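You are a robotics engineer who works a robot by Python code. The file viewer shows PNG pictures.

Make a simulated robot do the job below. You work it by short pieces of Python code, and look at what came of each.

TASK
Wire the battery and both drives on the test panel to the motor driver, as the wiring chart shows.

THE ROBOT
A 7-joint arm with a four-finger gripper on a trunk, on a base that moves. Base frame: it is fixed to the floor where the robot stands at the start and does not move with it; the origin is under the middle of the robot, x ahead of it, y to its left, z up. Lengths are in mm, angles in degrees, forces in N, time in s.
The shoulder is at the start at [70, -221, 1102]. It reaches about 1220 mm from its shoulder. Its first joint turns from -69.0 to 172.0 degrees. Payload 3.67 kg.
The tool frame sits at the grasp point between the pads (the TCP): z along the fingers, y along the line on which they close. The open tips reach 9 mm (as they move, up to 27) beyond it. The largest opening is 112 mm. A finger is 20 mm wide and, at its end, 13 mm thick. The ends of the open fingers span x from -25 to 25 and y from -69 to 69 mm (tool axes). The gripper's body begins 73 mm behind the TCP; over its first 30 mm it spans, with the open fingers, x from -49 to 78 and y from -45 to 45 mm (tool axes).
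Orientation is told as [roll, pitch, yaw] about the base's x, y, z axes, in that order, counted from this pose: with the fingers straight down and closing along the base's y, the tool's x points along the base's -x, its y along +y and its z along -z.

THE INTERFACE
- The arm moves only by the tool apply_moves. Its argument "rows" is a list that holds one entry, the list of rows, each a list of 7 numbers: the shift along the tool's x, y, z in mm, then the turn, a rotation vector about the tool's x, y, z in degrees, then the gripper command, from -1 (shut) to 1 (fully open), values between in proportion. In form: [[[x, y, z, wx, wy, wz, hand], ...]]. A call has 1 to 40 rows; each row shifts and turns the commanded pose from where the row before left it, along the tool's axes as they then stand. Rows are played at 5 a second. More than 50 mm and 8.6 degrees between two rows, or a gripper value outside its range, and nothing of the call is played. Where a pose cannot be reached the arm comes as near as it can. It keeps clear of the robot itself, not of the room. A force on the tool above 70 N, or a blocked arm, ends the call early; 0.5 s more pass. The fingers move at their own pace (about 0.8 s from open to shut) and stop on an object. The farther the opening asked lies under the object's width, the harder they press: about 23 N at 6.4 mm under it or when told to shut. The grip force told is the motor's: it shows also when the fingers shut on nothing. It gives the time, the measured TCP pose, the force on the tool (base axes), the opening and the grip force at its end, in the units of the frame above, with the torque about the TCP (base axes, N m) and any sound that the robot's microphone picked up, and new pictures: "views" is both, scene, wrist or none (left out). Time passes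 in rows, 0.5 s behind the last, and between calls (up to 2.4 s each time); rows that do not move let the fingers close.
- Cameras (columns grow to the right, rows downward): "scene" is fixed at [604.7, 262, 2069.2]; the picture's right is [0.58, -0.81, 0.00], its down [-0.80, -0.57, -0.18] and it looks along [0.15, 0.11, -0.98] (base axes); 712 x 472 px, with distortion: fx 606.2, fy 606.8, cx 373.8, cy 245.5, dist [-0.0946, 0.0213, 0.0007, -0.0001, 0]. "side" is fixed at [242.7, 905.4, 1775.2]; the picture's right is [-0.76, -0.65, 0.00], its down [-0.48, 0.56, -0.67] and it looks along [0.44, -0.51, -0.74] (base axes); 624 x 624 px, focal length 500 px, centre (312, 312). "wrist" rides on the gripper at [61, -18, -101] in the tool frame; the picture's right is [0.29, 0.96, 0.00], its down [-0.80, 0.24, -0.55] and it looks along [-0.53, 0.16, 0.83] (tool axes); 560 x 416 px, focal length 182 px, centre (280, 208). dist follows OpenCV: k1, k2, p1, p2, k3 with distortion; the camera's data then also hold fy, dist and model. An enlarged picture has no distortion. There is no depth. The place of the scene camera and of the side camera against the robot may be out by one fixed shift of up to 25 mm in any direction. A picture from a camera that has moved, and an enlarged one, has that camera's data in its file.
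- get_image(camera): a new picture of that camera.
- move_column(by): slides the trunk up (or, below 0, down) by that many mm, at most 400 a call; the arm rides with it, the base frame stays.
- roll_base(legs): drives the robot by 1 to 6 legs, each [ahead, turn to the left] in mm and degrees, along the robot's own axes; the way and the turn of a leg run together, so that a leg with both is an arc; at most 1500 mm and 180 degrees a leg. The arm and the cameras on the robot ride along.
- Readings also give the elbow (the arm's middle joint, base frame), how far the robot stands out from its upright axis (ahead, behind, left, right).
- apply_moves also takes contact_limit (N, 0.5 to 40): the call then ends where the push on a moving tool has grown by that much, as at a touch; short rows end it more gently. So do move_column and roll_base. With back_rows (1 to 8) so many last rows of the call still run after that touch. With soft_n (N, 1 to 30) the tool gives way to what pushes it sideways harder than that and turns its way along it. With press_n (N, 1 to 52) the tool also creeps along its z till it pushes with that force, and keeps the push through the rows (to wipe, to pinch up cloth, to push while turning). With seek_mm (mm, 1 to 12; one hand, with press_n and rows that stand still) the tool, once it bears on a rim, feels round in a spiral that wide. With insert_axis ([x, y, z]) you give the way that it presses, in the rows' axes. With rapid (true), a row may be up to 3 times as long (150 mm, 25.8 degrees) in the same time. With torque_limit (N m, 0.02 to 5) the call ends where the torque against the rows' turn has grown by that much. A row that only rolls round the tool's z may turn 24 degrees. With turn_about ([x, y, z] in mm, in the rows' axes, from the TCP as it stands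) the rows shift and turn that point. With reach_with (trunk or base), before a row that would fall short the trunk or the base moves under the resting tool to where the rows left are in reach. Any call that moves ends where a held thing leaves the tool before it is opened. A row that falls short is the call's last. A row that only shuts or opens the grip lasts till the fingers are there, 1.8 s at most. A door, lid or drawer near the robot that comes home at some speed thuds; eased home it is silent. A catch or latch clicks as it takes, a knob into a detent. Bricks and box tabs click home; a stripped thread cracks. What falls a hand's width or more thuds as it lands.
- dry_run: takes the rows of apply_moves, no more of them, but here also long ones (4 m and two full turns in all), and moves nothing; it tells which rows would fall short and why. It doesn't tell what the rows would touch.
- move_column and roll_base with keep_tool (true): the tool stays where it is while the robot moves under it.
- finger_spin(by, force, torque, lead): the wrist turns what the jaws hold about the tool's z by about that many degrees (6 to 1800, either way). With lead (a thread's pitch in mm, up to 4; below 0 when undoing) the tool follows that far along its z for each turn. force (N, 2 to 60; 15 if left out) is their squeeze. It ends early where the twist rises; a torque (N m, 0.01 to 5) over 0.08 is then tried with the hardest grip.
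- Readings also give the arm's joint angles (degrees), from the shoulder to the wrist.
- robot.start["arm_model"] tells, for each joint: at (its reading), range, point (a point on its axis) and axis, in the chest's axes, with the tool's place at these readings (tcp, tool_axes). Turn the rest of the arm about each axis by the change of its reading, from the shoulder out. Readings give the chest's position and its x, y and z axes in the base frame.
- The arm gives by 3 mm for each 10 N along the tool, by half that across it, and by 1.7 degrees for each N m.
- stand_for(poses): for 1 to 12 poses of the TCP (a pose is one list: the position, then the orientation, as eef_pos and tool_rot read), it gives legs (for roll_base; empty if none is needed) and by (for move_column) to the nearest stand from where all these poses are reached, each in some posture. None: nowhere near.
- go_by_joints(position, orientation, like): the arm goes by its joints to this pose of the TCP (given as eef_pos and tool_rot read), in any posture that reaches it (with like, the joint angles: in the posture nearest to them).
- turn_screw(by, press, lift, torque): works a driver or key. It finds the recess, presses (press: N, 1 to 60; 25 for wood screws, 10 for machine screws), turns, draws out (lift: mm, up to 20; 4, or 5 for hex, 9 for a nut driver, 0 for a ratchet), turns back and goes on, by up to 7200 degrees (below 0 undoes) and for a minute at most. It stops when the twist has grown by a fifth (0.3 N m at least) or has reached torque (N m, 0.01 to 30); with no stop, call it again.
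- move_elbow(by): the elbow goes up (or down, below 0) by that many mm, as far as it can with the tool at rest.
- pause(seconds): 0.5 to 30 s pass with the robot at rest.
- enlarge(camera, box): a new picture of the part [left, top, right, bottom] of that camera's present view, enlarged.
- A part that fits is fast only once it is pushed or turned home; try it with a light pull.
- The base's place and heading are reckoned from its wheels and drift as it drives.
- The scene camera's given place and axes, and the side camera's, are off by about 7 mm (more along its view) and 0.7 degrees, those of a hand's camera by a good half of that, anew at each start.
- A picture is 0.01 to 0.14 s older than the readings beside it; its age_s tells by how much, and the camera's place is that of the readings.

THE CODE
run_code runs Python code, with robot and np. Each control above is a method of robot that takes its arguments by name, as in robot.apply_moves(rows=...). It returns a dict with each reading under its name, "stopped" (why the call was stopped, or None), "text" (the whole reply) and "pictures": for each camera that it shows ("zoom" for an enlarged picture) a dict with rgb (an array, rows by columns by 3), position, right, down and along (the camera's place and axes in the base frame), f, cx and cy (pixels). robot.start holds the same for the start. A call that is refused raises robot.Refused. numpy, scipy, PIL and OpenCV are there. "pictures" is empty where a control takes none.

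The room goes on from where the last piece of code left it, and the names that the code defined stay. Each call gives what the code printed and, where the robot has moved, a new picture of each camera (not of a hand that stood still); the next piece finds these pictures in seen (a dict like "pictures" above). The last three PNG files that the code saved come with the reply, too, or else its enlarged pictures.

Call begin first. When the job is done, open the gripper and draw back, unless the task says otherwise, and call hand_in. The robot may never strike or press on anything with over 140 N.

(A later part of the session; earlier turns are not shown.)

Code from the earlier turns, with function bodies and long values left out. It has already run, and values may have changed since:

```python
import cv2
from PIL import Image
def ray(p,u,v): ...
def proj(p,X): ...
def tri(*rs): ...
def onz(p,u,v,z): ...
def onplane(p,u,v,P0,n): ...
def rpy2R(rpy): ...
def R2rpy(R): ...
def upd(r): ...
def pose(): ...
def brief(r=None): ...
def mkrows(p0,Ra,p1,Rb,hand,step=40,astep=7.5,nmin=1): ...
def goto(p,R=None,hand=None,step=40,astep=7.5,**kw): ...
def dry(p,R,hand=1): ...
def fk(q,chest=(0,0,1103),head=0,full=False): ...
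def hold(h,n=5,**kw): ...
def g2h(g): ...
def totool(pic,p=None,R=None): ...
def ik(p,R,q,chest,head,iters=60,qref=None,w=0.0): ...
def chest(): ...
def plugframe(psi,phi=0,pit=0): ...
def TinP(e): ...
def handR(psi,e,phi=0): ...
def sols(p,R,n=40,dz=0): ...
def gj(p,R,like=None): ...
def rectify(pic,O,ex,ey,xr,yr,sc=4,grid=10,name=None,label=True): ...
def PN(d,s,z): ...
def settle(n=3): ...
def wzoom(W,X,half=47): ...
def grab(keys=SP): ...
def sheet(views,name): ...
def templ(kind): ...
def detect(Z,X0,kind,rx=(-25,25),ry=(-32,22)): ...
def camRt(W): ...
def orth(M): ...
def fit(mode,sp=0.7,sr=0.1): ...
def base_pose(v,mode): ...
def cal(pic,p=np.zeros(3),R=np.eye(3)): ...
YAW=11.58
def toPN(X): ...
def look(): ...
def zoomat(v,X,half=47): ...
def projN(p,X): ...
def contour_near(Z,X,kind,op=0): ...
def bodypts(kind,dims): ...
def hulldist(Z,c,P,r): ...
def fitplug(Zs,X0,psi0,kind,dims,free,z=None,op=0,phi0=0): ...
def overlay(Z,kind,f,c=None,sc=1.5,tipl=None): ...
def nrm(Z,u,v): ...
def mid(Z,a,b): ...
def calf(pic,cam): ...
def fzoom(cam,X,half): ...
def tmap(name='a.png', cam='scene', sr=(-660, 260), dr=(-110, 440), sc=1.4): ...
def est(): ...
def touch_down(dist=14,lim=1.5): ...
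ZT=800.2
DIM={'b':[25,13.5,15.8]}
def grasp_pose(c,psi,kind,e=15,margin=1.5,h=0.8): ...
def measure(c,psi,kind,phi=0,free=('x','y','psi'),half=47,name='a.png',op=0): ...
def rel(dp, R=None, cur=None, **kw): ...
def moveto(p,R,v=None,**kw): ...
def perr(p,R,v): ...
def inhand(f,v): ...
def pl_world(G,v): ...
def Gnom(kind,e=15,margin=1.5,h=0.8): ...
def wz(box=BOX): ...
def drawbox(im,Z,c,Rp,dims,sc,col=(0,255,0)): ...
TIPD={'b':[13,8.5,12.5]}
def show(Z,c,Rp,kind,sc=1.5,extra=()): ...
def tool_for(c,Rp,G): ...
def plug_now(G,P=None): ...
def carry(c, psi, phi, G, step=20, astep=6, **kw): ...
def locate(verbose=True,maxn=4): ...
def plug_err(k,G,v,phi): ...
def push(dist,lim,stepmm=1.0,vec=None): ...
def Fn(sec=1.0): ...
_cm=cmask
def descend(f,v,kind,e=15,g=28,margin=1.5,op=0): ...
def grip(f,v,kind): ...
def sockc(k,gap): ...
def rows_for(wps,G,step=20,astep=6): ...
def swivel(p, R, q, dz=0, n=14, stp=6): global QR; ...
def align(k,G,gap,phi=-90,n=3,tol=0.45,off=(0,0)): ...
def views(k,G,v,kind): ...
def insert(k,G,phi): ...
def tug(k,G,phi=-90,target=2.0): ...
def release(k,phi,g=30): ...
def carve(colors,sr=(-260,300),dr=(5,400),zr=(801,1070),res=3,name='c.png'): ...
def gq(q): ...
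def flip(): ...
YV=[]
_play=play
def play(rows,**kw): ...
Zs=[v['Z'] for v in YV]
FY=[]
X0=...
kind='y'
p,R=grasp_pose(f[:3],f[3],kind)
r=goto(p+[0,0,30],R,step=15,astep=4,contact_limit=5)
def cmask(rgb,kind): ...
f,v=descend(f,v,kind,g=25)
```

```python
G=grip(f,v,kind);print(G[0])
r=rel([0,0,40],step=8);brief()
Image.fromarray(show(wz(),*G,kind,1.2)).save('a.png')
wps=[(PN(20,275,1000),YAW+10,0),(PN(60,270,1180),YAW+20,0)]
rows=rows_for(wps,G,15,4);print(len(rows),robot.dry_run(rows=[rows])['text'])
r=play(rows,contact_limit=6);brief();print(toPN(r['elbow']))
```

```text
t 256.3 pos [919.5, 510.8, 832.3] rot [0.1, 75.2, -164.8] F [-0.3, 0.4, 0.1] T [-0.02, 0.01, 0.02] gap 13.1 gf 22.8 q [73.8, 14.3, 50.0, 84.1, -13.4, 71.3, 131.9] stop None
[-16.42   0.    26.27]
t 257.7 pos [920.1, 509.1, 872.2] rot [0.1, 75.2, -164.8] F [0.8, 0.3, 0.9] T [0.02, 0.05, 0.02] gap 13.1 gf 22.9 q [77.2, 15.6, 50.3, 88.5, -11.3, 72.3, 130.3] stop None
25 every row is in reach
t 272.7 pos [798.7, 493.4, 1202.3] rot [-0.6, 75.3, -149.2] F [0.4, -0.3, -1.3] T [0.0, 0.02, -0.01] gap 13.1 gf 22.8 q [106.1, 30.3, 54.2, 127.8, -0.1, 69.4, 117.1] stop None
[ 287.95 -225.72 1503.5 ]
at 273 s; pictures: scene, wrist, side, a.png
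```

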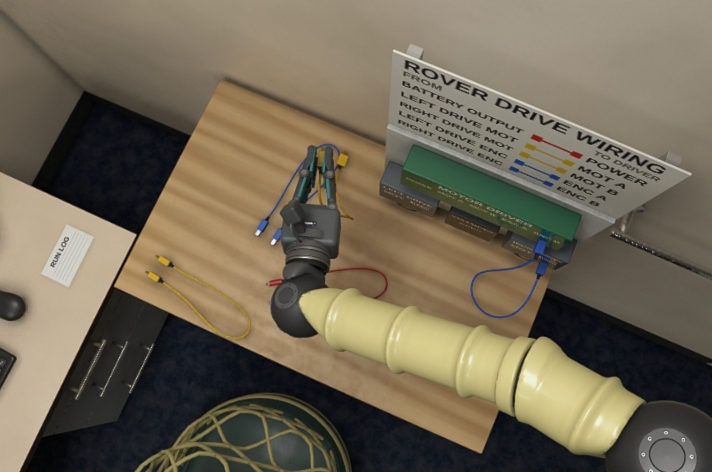

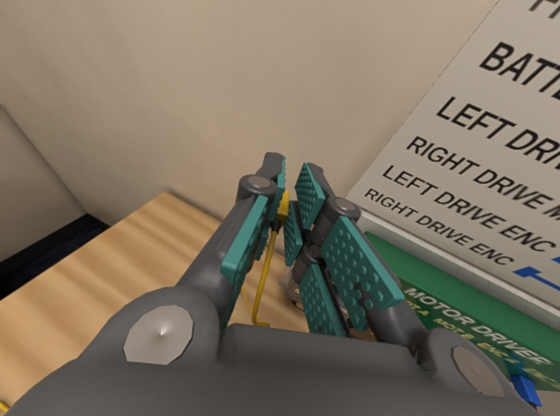

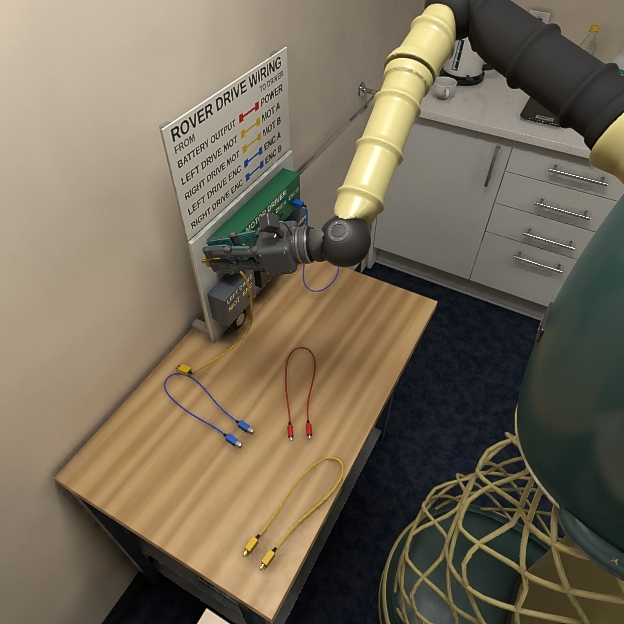

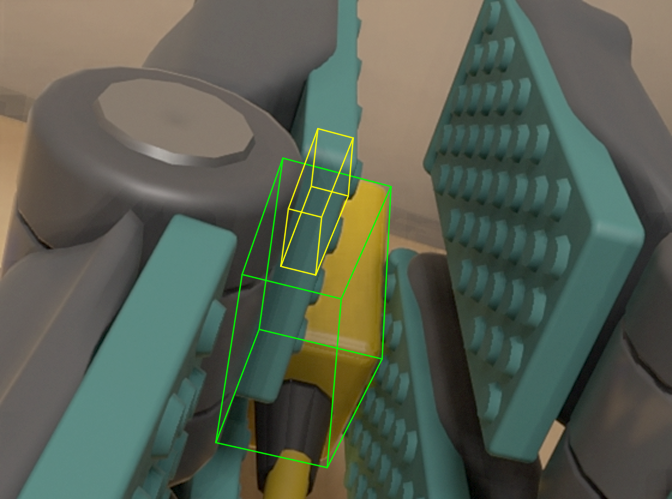

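```python
wps=[(PN(100,260,1270),YAW+25,0),(PN(120,240,1350),YAW+25,0)]
rows=rows_for(wps,G,15,4);print(len(rows),robot.dry_run(rows=[rows])['text'])
r=play(rows);brief();print(toPN(r['elbow']))
upd(robot.pause(seconds=2))
Image.fromarray(fzoom('side',PN(100,250,1000),130)['rgb']).save('b.png')
Image.fromarray(show(wz(),*G,kind,1.2)).save('a.png')
```

```text
13 every row is in reach
t 275.8 pos [743.9, 453.5, 1373.3] rot [1.1, 75.2, -142.2] F [-0.2, 0.5, -0.3] T [0.01, -0.02, 0.01] gap 13.1 gf 22.9 q [125.1, 39.8, 58.2, 138.4, 16.5, 59.6, 109.3] stop None
[ 386.77 -296.02 1618.8 ]
at 278 s; pictures: scene, wrist, side, b.png, a.png
```

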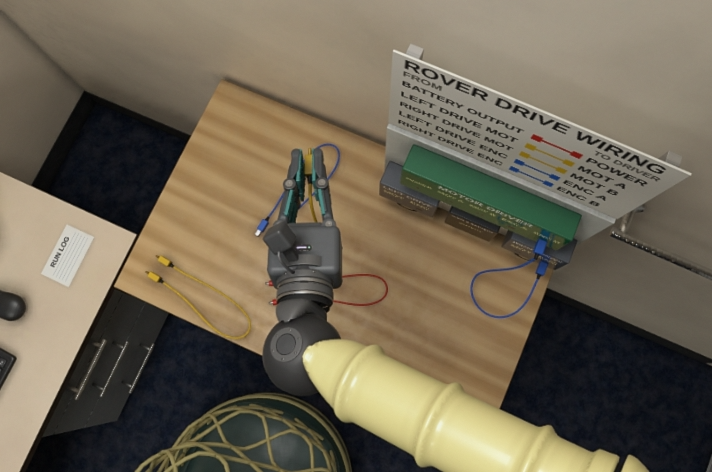

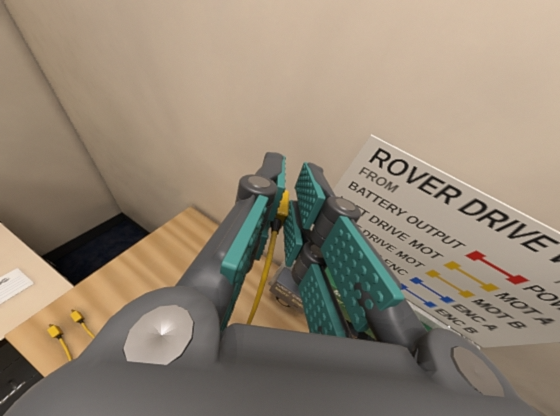

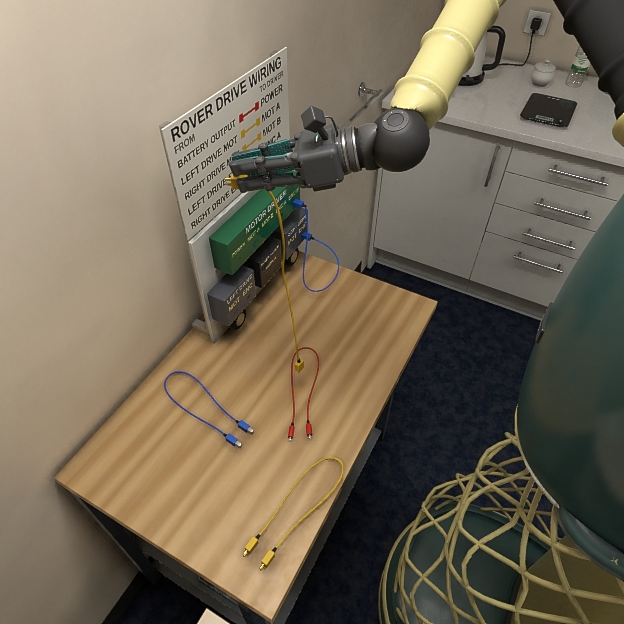

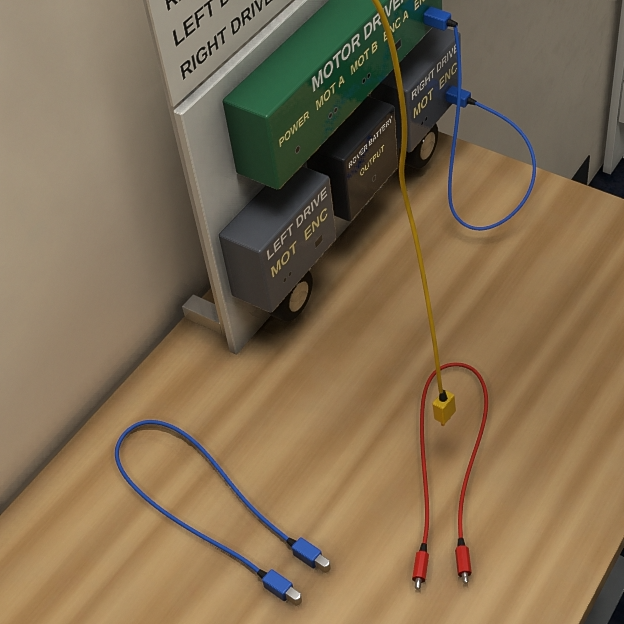

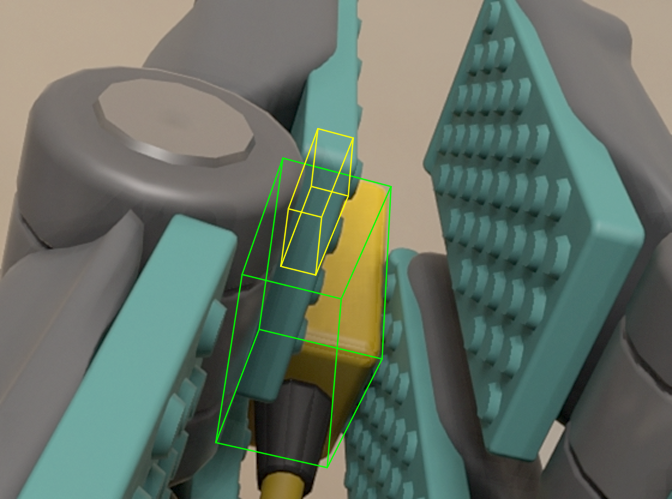

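```python
wps=[(PN(90,150,1360),YAW+25,-45),(PN(70,40,1355),YAW+25,-90)]
rows=rows_for(wps,G,10,4);print(len(rows),robot.dry_run(rows=[rows])['text'])
r=play(rows);brief();print(toPN(r['elbow']))
upd(robot.pause(seconds=2))
Image.fromarray(fzoom('side',PN(100,50,1000),130)['rgb']).save('b.png')
wps=[(PN(110,30,1290),YAW+28,-90),(PN(170,10,1190),YAW+35,-90),(PN(200,0,1080),YAW+35,-90),(PN(190,-10,1000),YAW+25,-90),(PN(110,-10,930),YAW+5,-90)]
rows=rows_for(wps,G,15,4);print(len(rows),robot.dry_run(rows=[rows])['text'])
```

```text
24 every row is in reach
t 286.2 pos [820.8, 283.5, 1355.8] rot [89.9, 0.2, -68.2] F [-0.2, 0.5, -0.3] T [0.01, -0.03, -0.02] gap 13.1 gf 22.9 q [144.1, 32.4, 17.9, 138.8, -11.9, 72.3, 56.5] stop None
[ 447.16 -257.92 1730.5 ]
36 every row is in reach
at 289 s; pictures: scene, wrist, side, b.png
```

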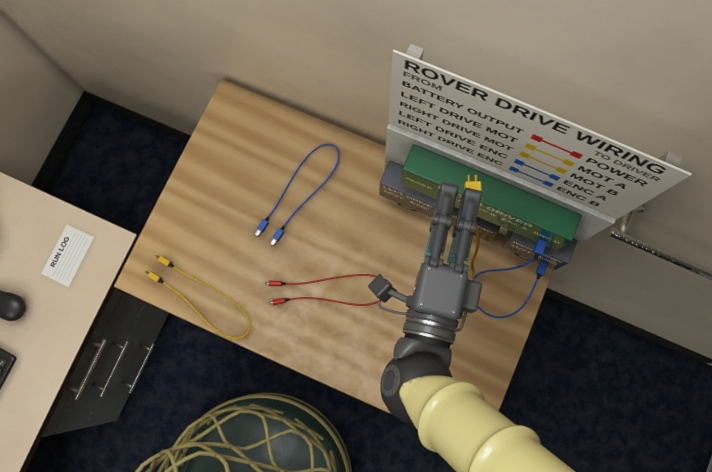

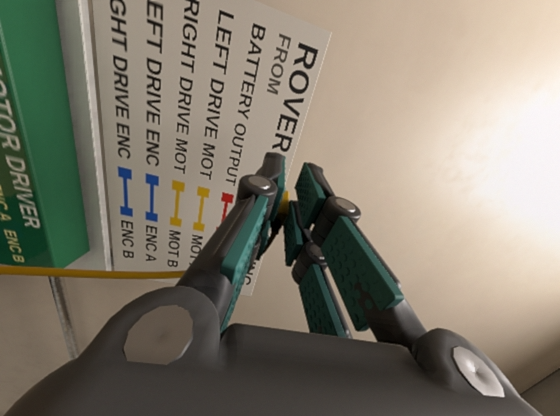

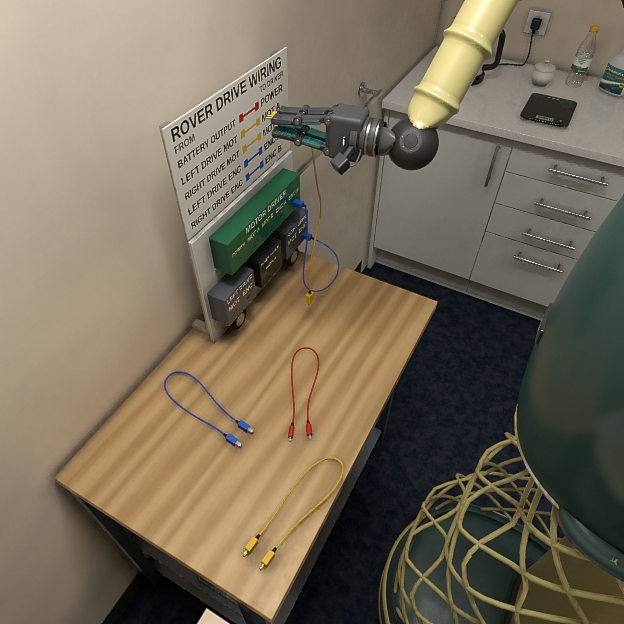

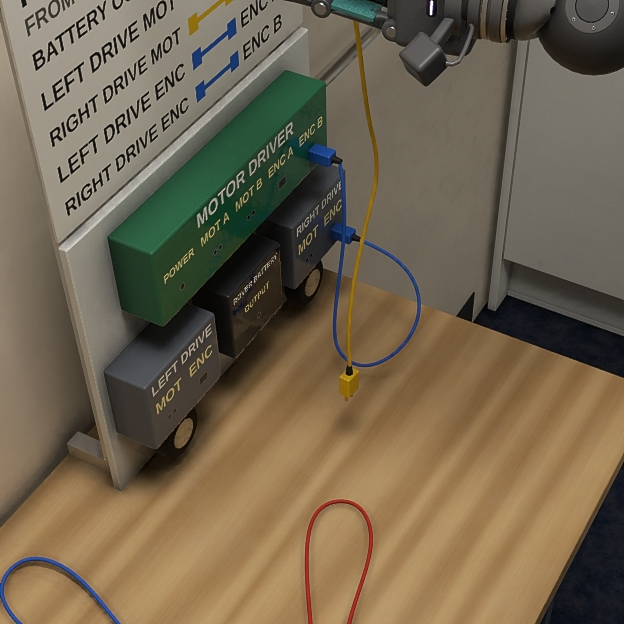

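```python
wps=[(PN(72,55,1325),YAW+25,-90),(PN(125,45,1280),YAW+28,-90),(PN(175,25,1190),YAW+35,-90)]
r=play(rows_for(wps,G,8,4));brief()
Image.fromarray(fzoom('side',PN(150,30,900),110)['rgb']).save('a.png')
r=play(rows_for([(PN(200,10,1080),YAW+35,-90)],G,10,4));brief()
Image.fromarray(fzoom('side',PN(150,30,900),110)['rgb']).save('b.png')
```

```text
t 296.0 pos [721.8, 242.4, 1188.5] rot [90.1, 0.2, -58.4] F [0.0, 0.3, 0.2] T [0.03, -0.04, 0.01] gap 13.1 gf 22.5 q [123.9, 35.9, 7.3, 143.0, -41.9, 88.3, 56.4] stop None
t 298.9 pos [699.7, 223.5, 1082.1] rot [90.1, -0.2, -57.8] F [-0.9, -0.4, -0.4] T [0.03, -0.01, 0.0] gap 13.1 gf 22.8 q [108.1, 35.2, 7.2, 136.5, -50.1, 96.4, 55.0] stop None
at 299 s; pictures: scene, wrist, side, a.png, b.png
```

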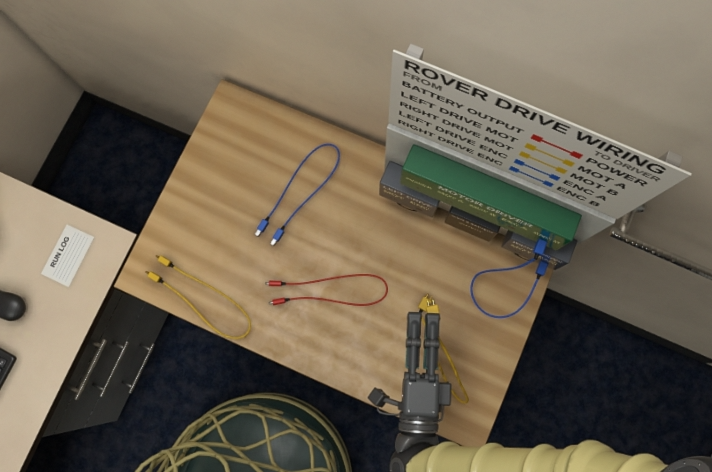

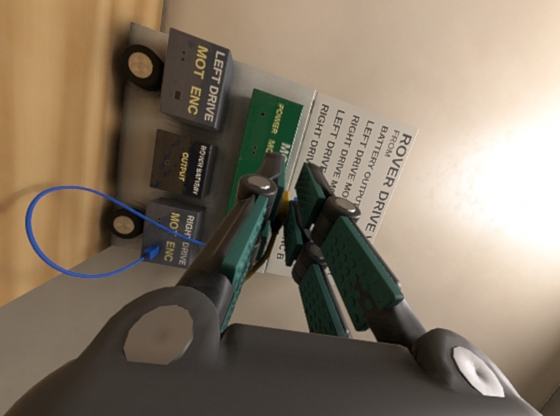

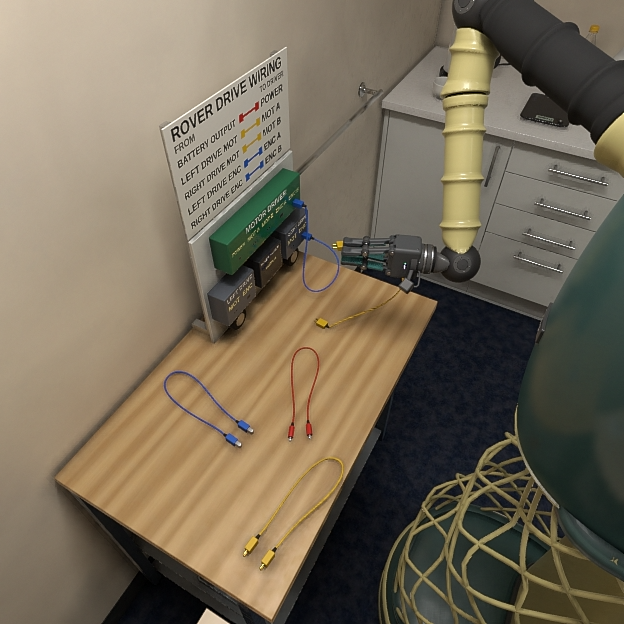

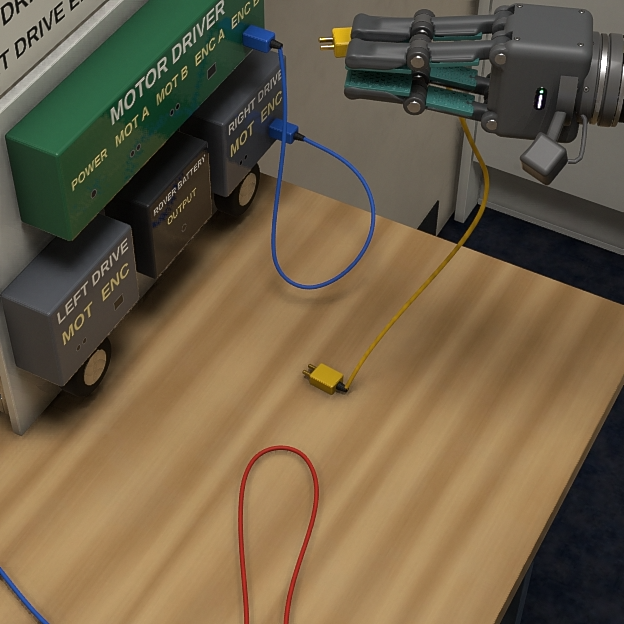

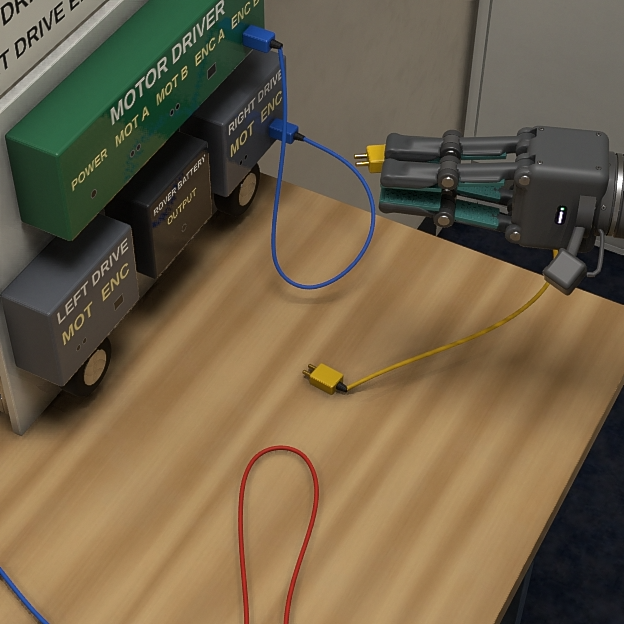

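```python
wps=[(PN(160,-5,990),YAW+20,-90),(PN(100,-15,930),YAW+5,-90),(PN(36,-25,910),YAW,-90)]
rows=rows_for(wps,G,12,4);print(len(rows),robot.dry_run(rows=[rows])['text'])
r=play(rows);brief();print(toPN(r['elbow']))
v=locate();plug_err('RM',G,v,-90)
views('RM',G,v,kind)
```

```text
23 every row is in reach
t 304.1 pos [873.0, 239.7, 910.3] rot [89.8, -0.1, -93.3] F [-0.7, -0.6, -0.3] T [0.0, 0.01, 0.0] gap 13.1 gf 23.2 q [82.4, 29.4, 35.3, 104.3, -16.7, 101.1, 53.8] stop None
[ 280.58 -226.11 1303.3 ]
  located by ['BAT', 'MOTA', 'MOTB'] corr [-0.49 -0.32  0.22] cost 1.1
  tip(d,s,z) [13.01 80.98  0.26] front [23.01 80.97  0.29] ang(n,l,z) [-0.04  0.12  0.03] F(n,l,z) [ 0.65  0.17 -0.2 ]
at 305 s; pictures: scene, wrist, side, a.png, b.png, c.png
```

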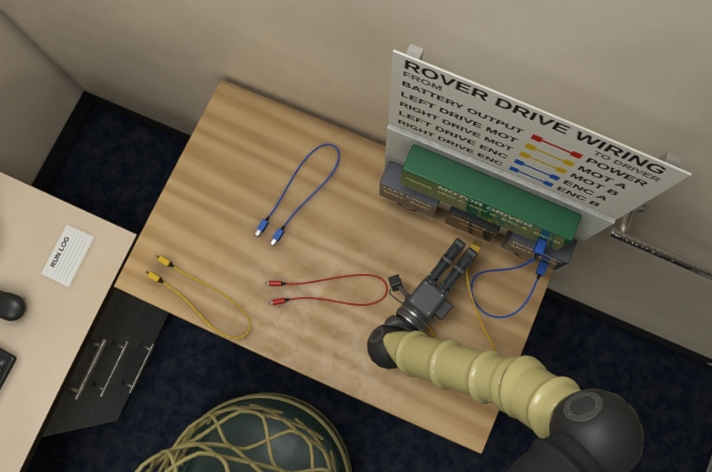

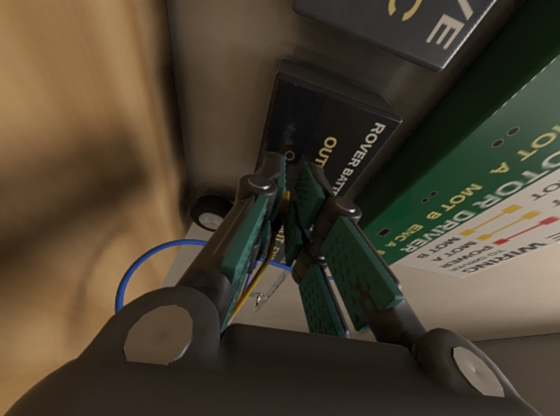

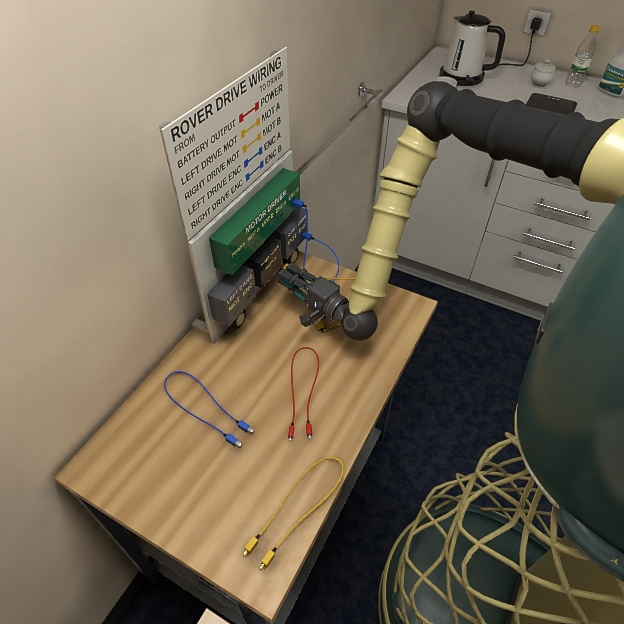

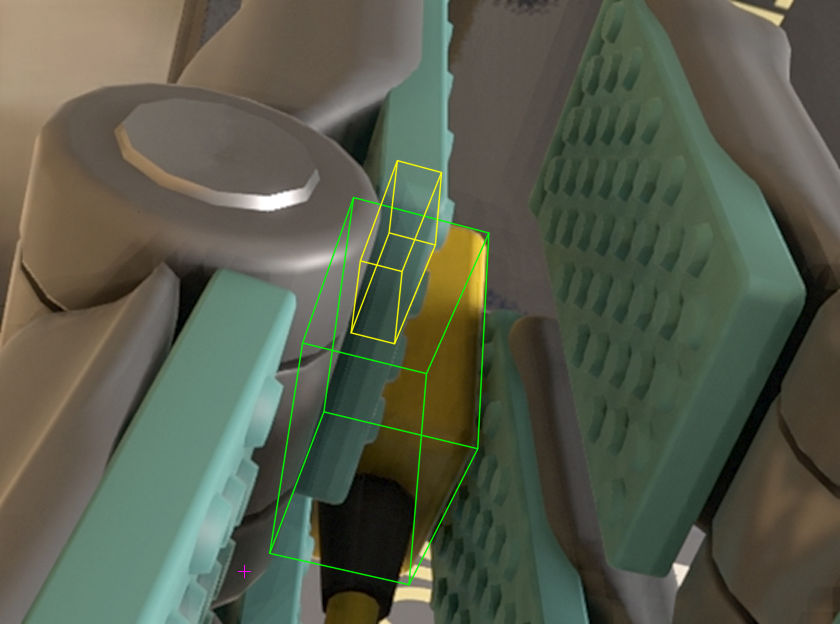

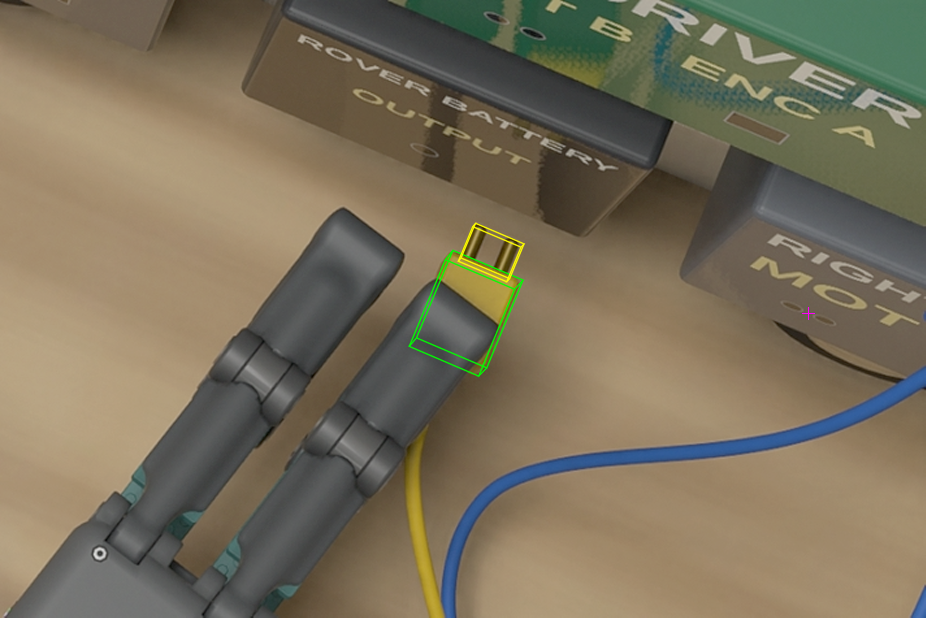

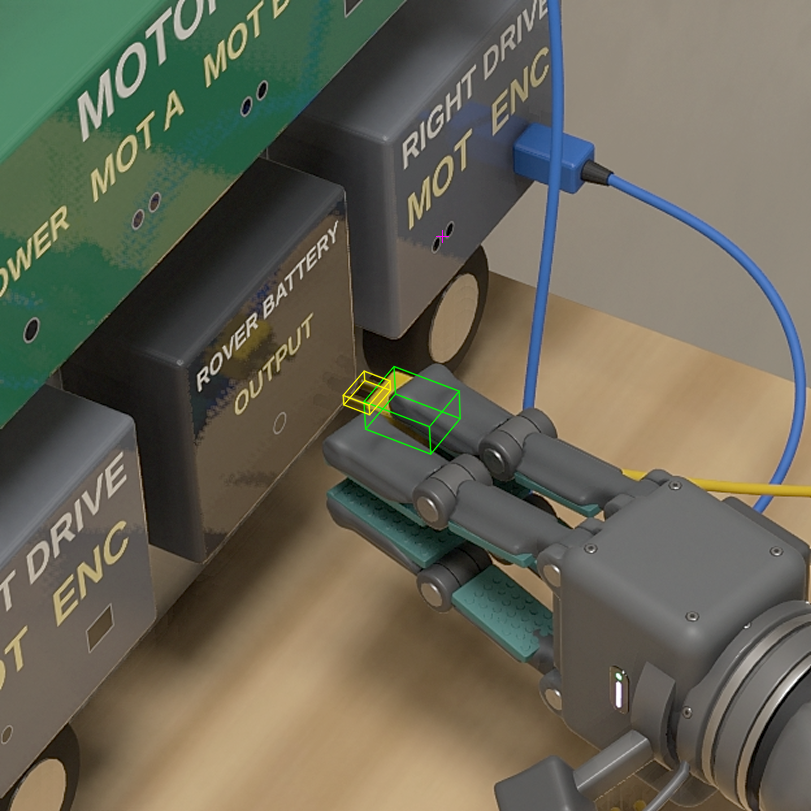

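```python
r=play(rows_for([(PN(30,-35,910),YAW,-90),(sockc('RM',17.5),YAW,-90)],G,5,4),contact_limit=3.5);brief()
v=align('RM',G,13.5,-90,off=(0.2,0.4));brief()
views('RM',G,v,kind)
```

```text
t 308.9 pos [894.8, 161.2, 909.8] rot [89.9, -0.2, -93.1] F [0.2, -0.7, -0.1] T [0.02, 0.01, 0.01] gap 13.1 gf 22.6 q [84.7, 35.1, 31.2, 103.5, -20.5, 96.5, 57.4] stop None
  tip(d,s,z) [ 7.32  0.11 -1.05] front [17.32  0.11 -1.03] ang(n,l,z) [-0.09  0.15  0.01] F(n,l,z) [ 0.41 -1.   -0.6 ]
  tip(d,s,z) [2.67 0.29 0.71] front [12.67  0.28  0.66] ang(n,l,z) [ 0.24 -0.32  0.06] F(n,l,z) [ 0.    0.51 -0.4 ]
t 310.7 pos [899.3, 162.1, 910.9] rot [90.2, 0.3, -93.1] F [-0.1, 0.5, -0.4] T [0.04, 0.01, -0.03] gap 13.1 gf 22.6 q [84.7, 35.1, 31.4, 103.1, -20.6, 96.4, 57.7] stop None
at 311 s; pictures: scene, wrist, side, a.png, b.png, c.png
```

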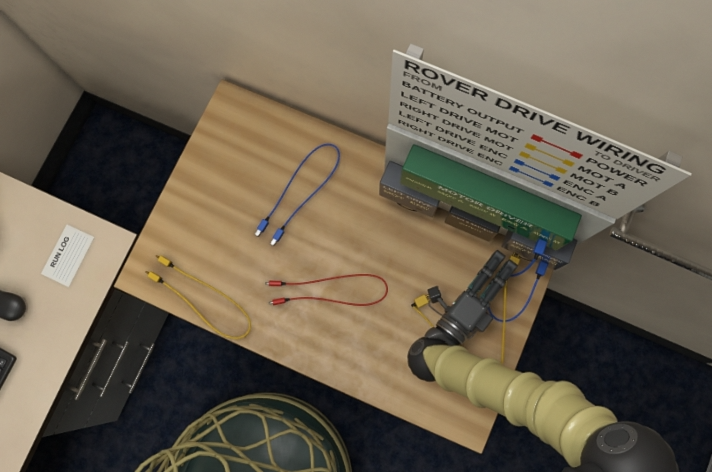

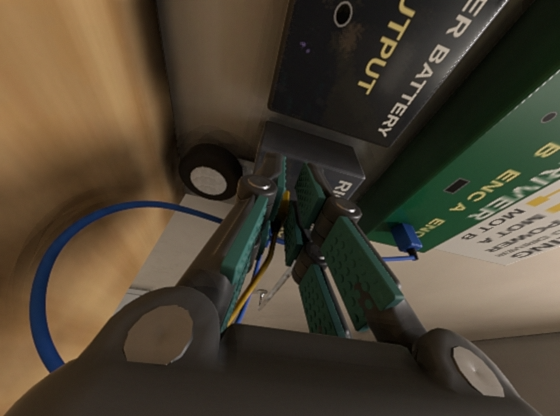

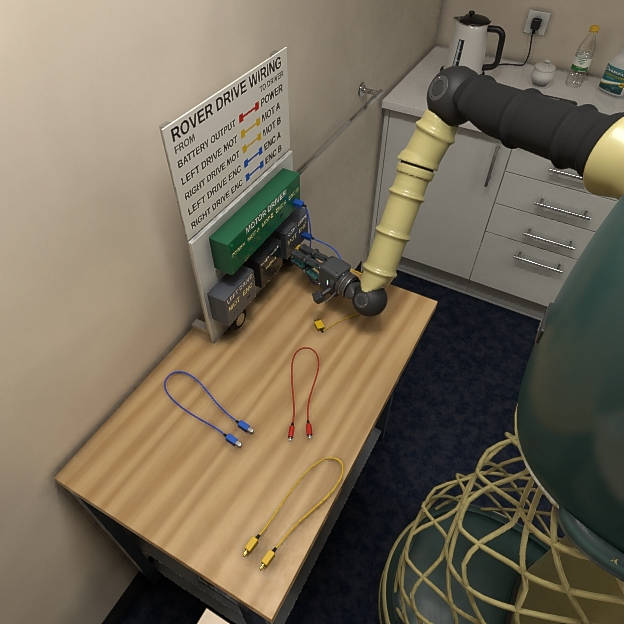

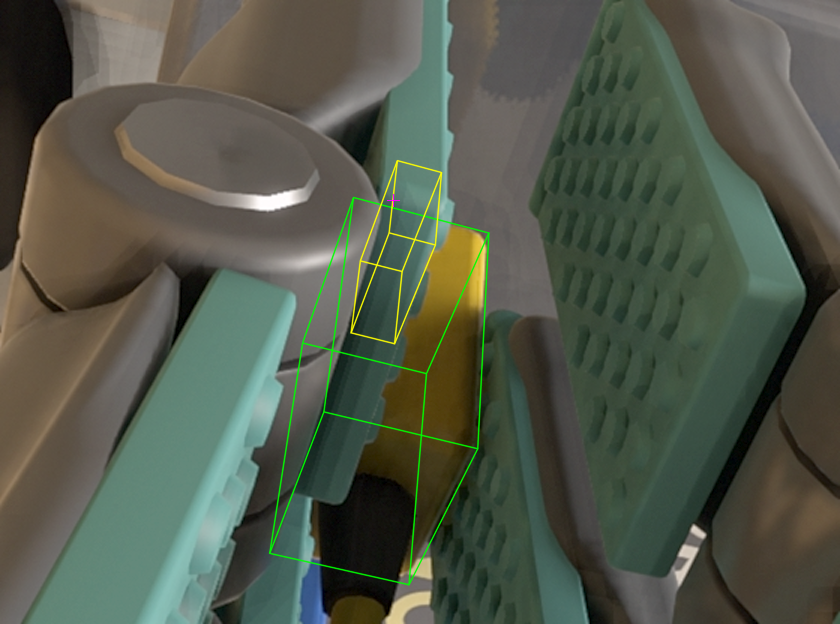

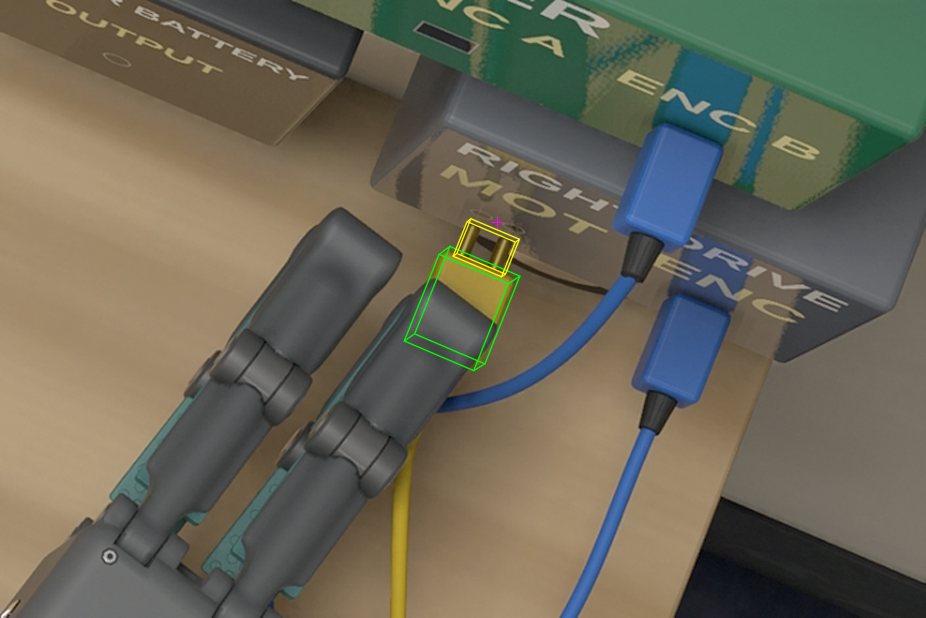

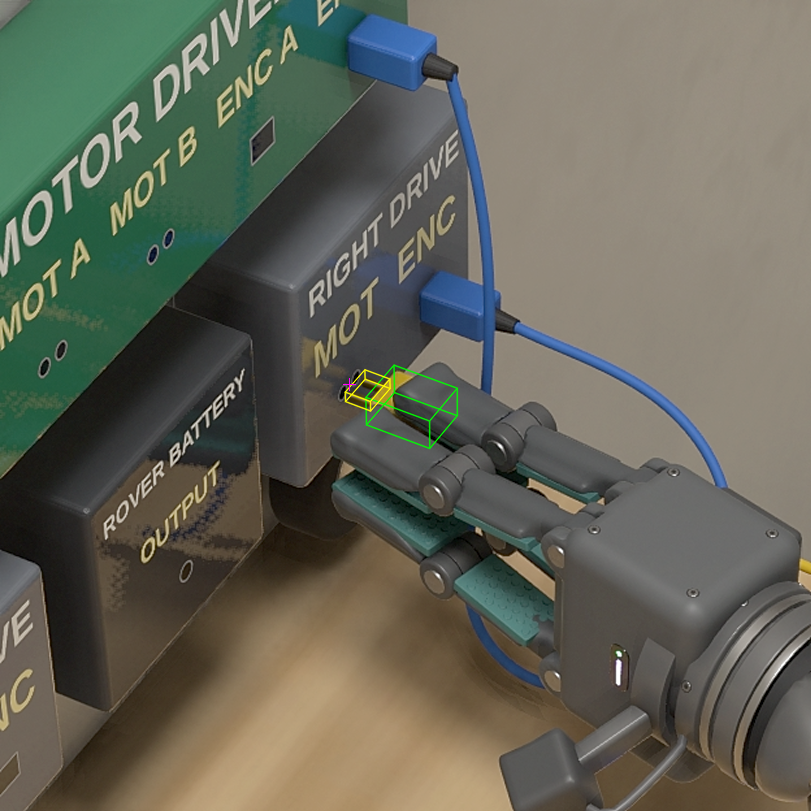

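```python
ok,v=insert('RM',G,-90);print(ok);brief()
views('RM',G,v,kind)
```

```text
tip(d,s,z) [ 2.8  -0.    1.01] front [12.8  -0.01  0.95] ang(n,l,z) [ 0.24 -0.33  0.05] F(n,l,z) [-0.73 -0.06 -1.3 ]
  F [-3.91 -0.63 -2.6 ] T [ 0.05  0.07 -0.12] []
  tip(d,s,z) [-2.89 -1.09 -0.3 ] front [ 7.11 -1.06 -0.33] ang(n,l,z) [ 0.33 -0.14 -0.21] F(n,l,z) [-3.26 -0.46 -1.8 ]
NOT IN
False
t 313.8 pos [905.9, 162.0, 909.7] rot [90.1, 0.4, -93.3] F [-3.1, -1.1, -1.8] T [0.01, 0.09, -0.1] gap 13.1 gf 22.9 q [84.7, 34.9, 31.6, 102.4, -20.1, 95.7, 57.7] stop None
at 314 s; pictures: scene, wrist, side, a.png, b.png, c.png
```

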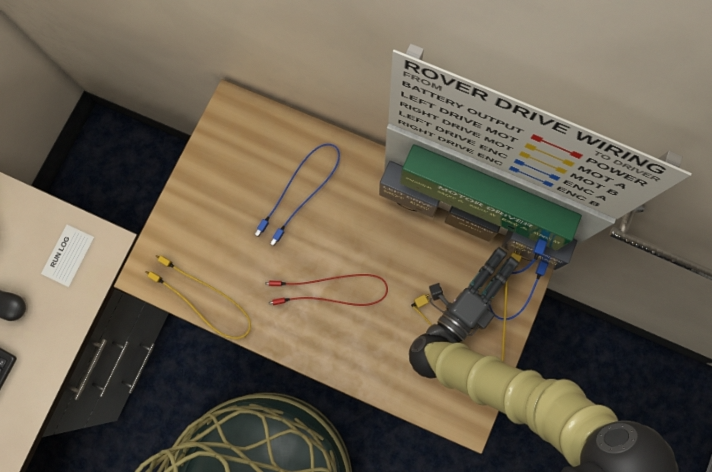

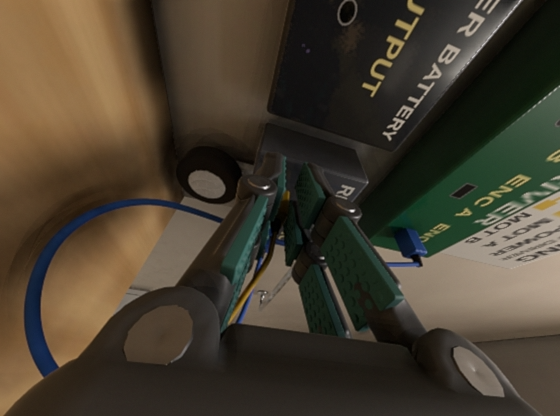

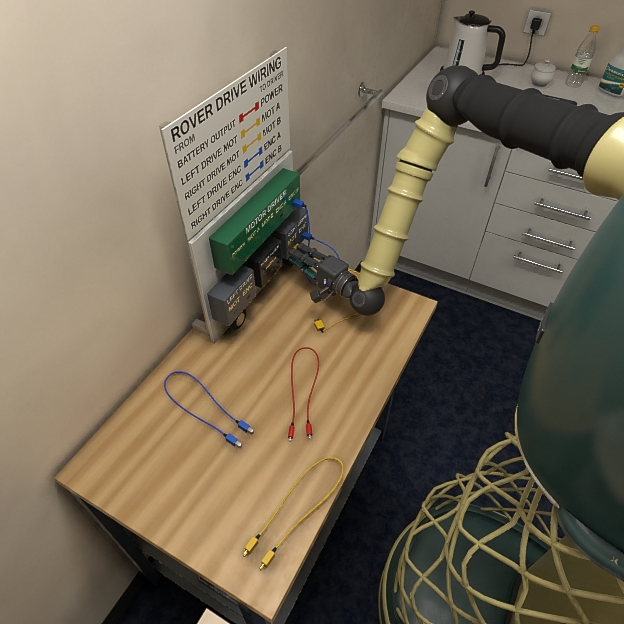

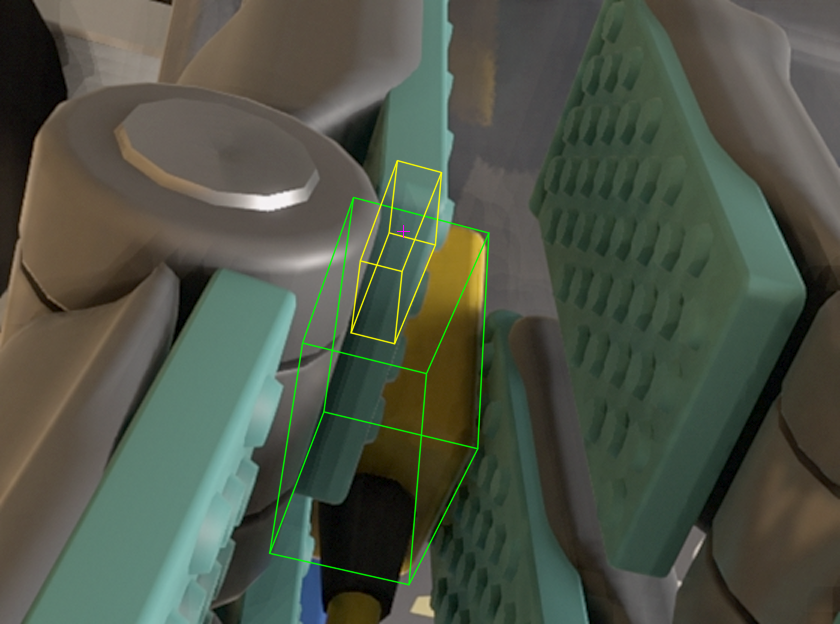

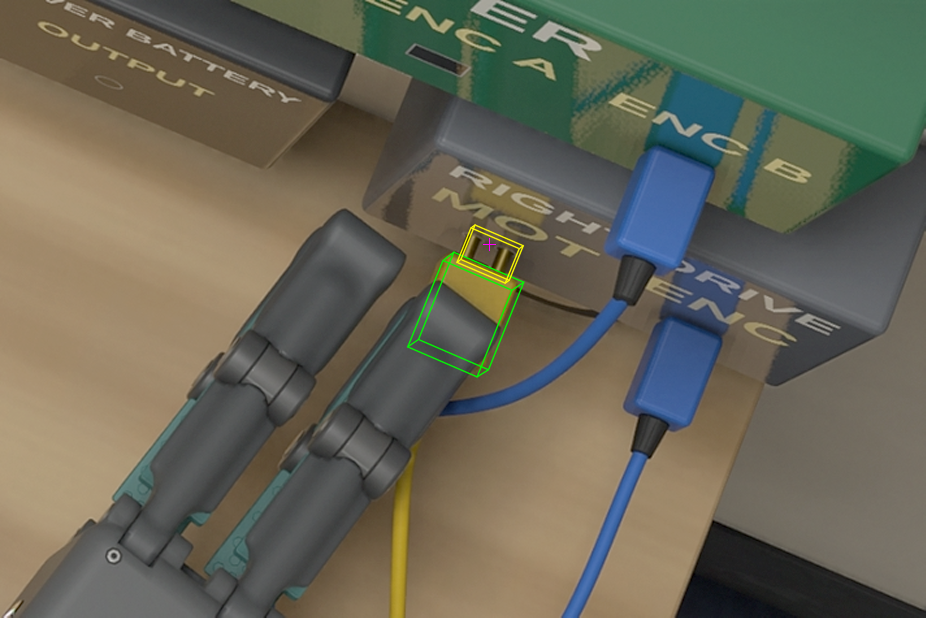

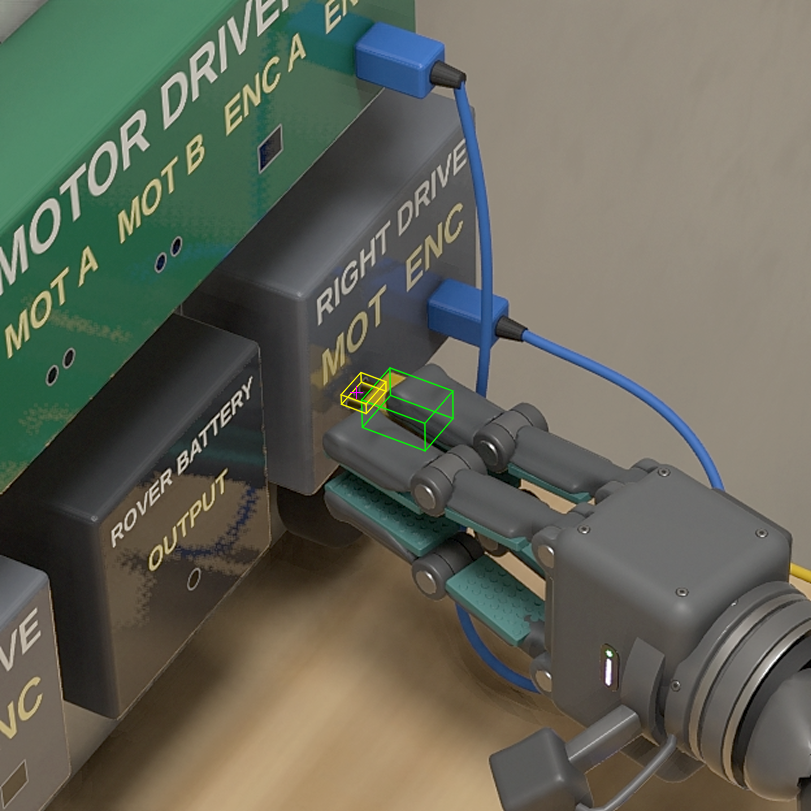

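```python
r=push(11.5,12);v=locate();e,_=plug_err('RM',G,v,-90);brief()
views('RM',G,v,kind)
```

```text
>> heard: snap
  F [-10.19   1.07  -2.3 ] T [ 0.02  0.1  -0.21] ['heard: snap']
  located by [] corr [0. 0. 0.] cost 0.0
  tip(d,s,z) [-9.53 -0.92  0.37] front [ 0.47 -0.87  0.34] ang(n,l,z) [ 0.22 -0.18 -0.25] F(n,l,z) [-9.63  0.85 -1.2 ]
t 317.0 pos [911.3, 162.5, 910.2] rot [90.1, 0.3, -93.4] F [-9.6, -1.1, -1.2] T [0.01, 0.07, -0.21] gap 13.1 gf 23.1 q [84.7, 34.6, 31.9, 101.5, -19.7, 94.9, 57.7] stop None
at 317 s; pictures: scene, wrist, side, a.png, b.png, c.png
```

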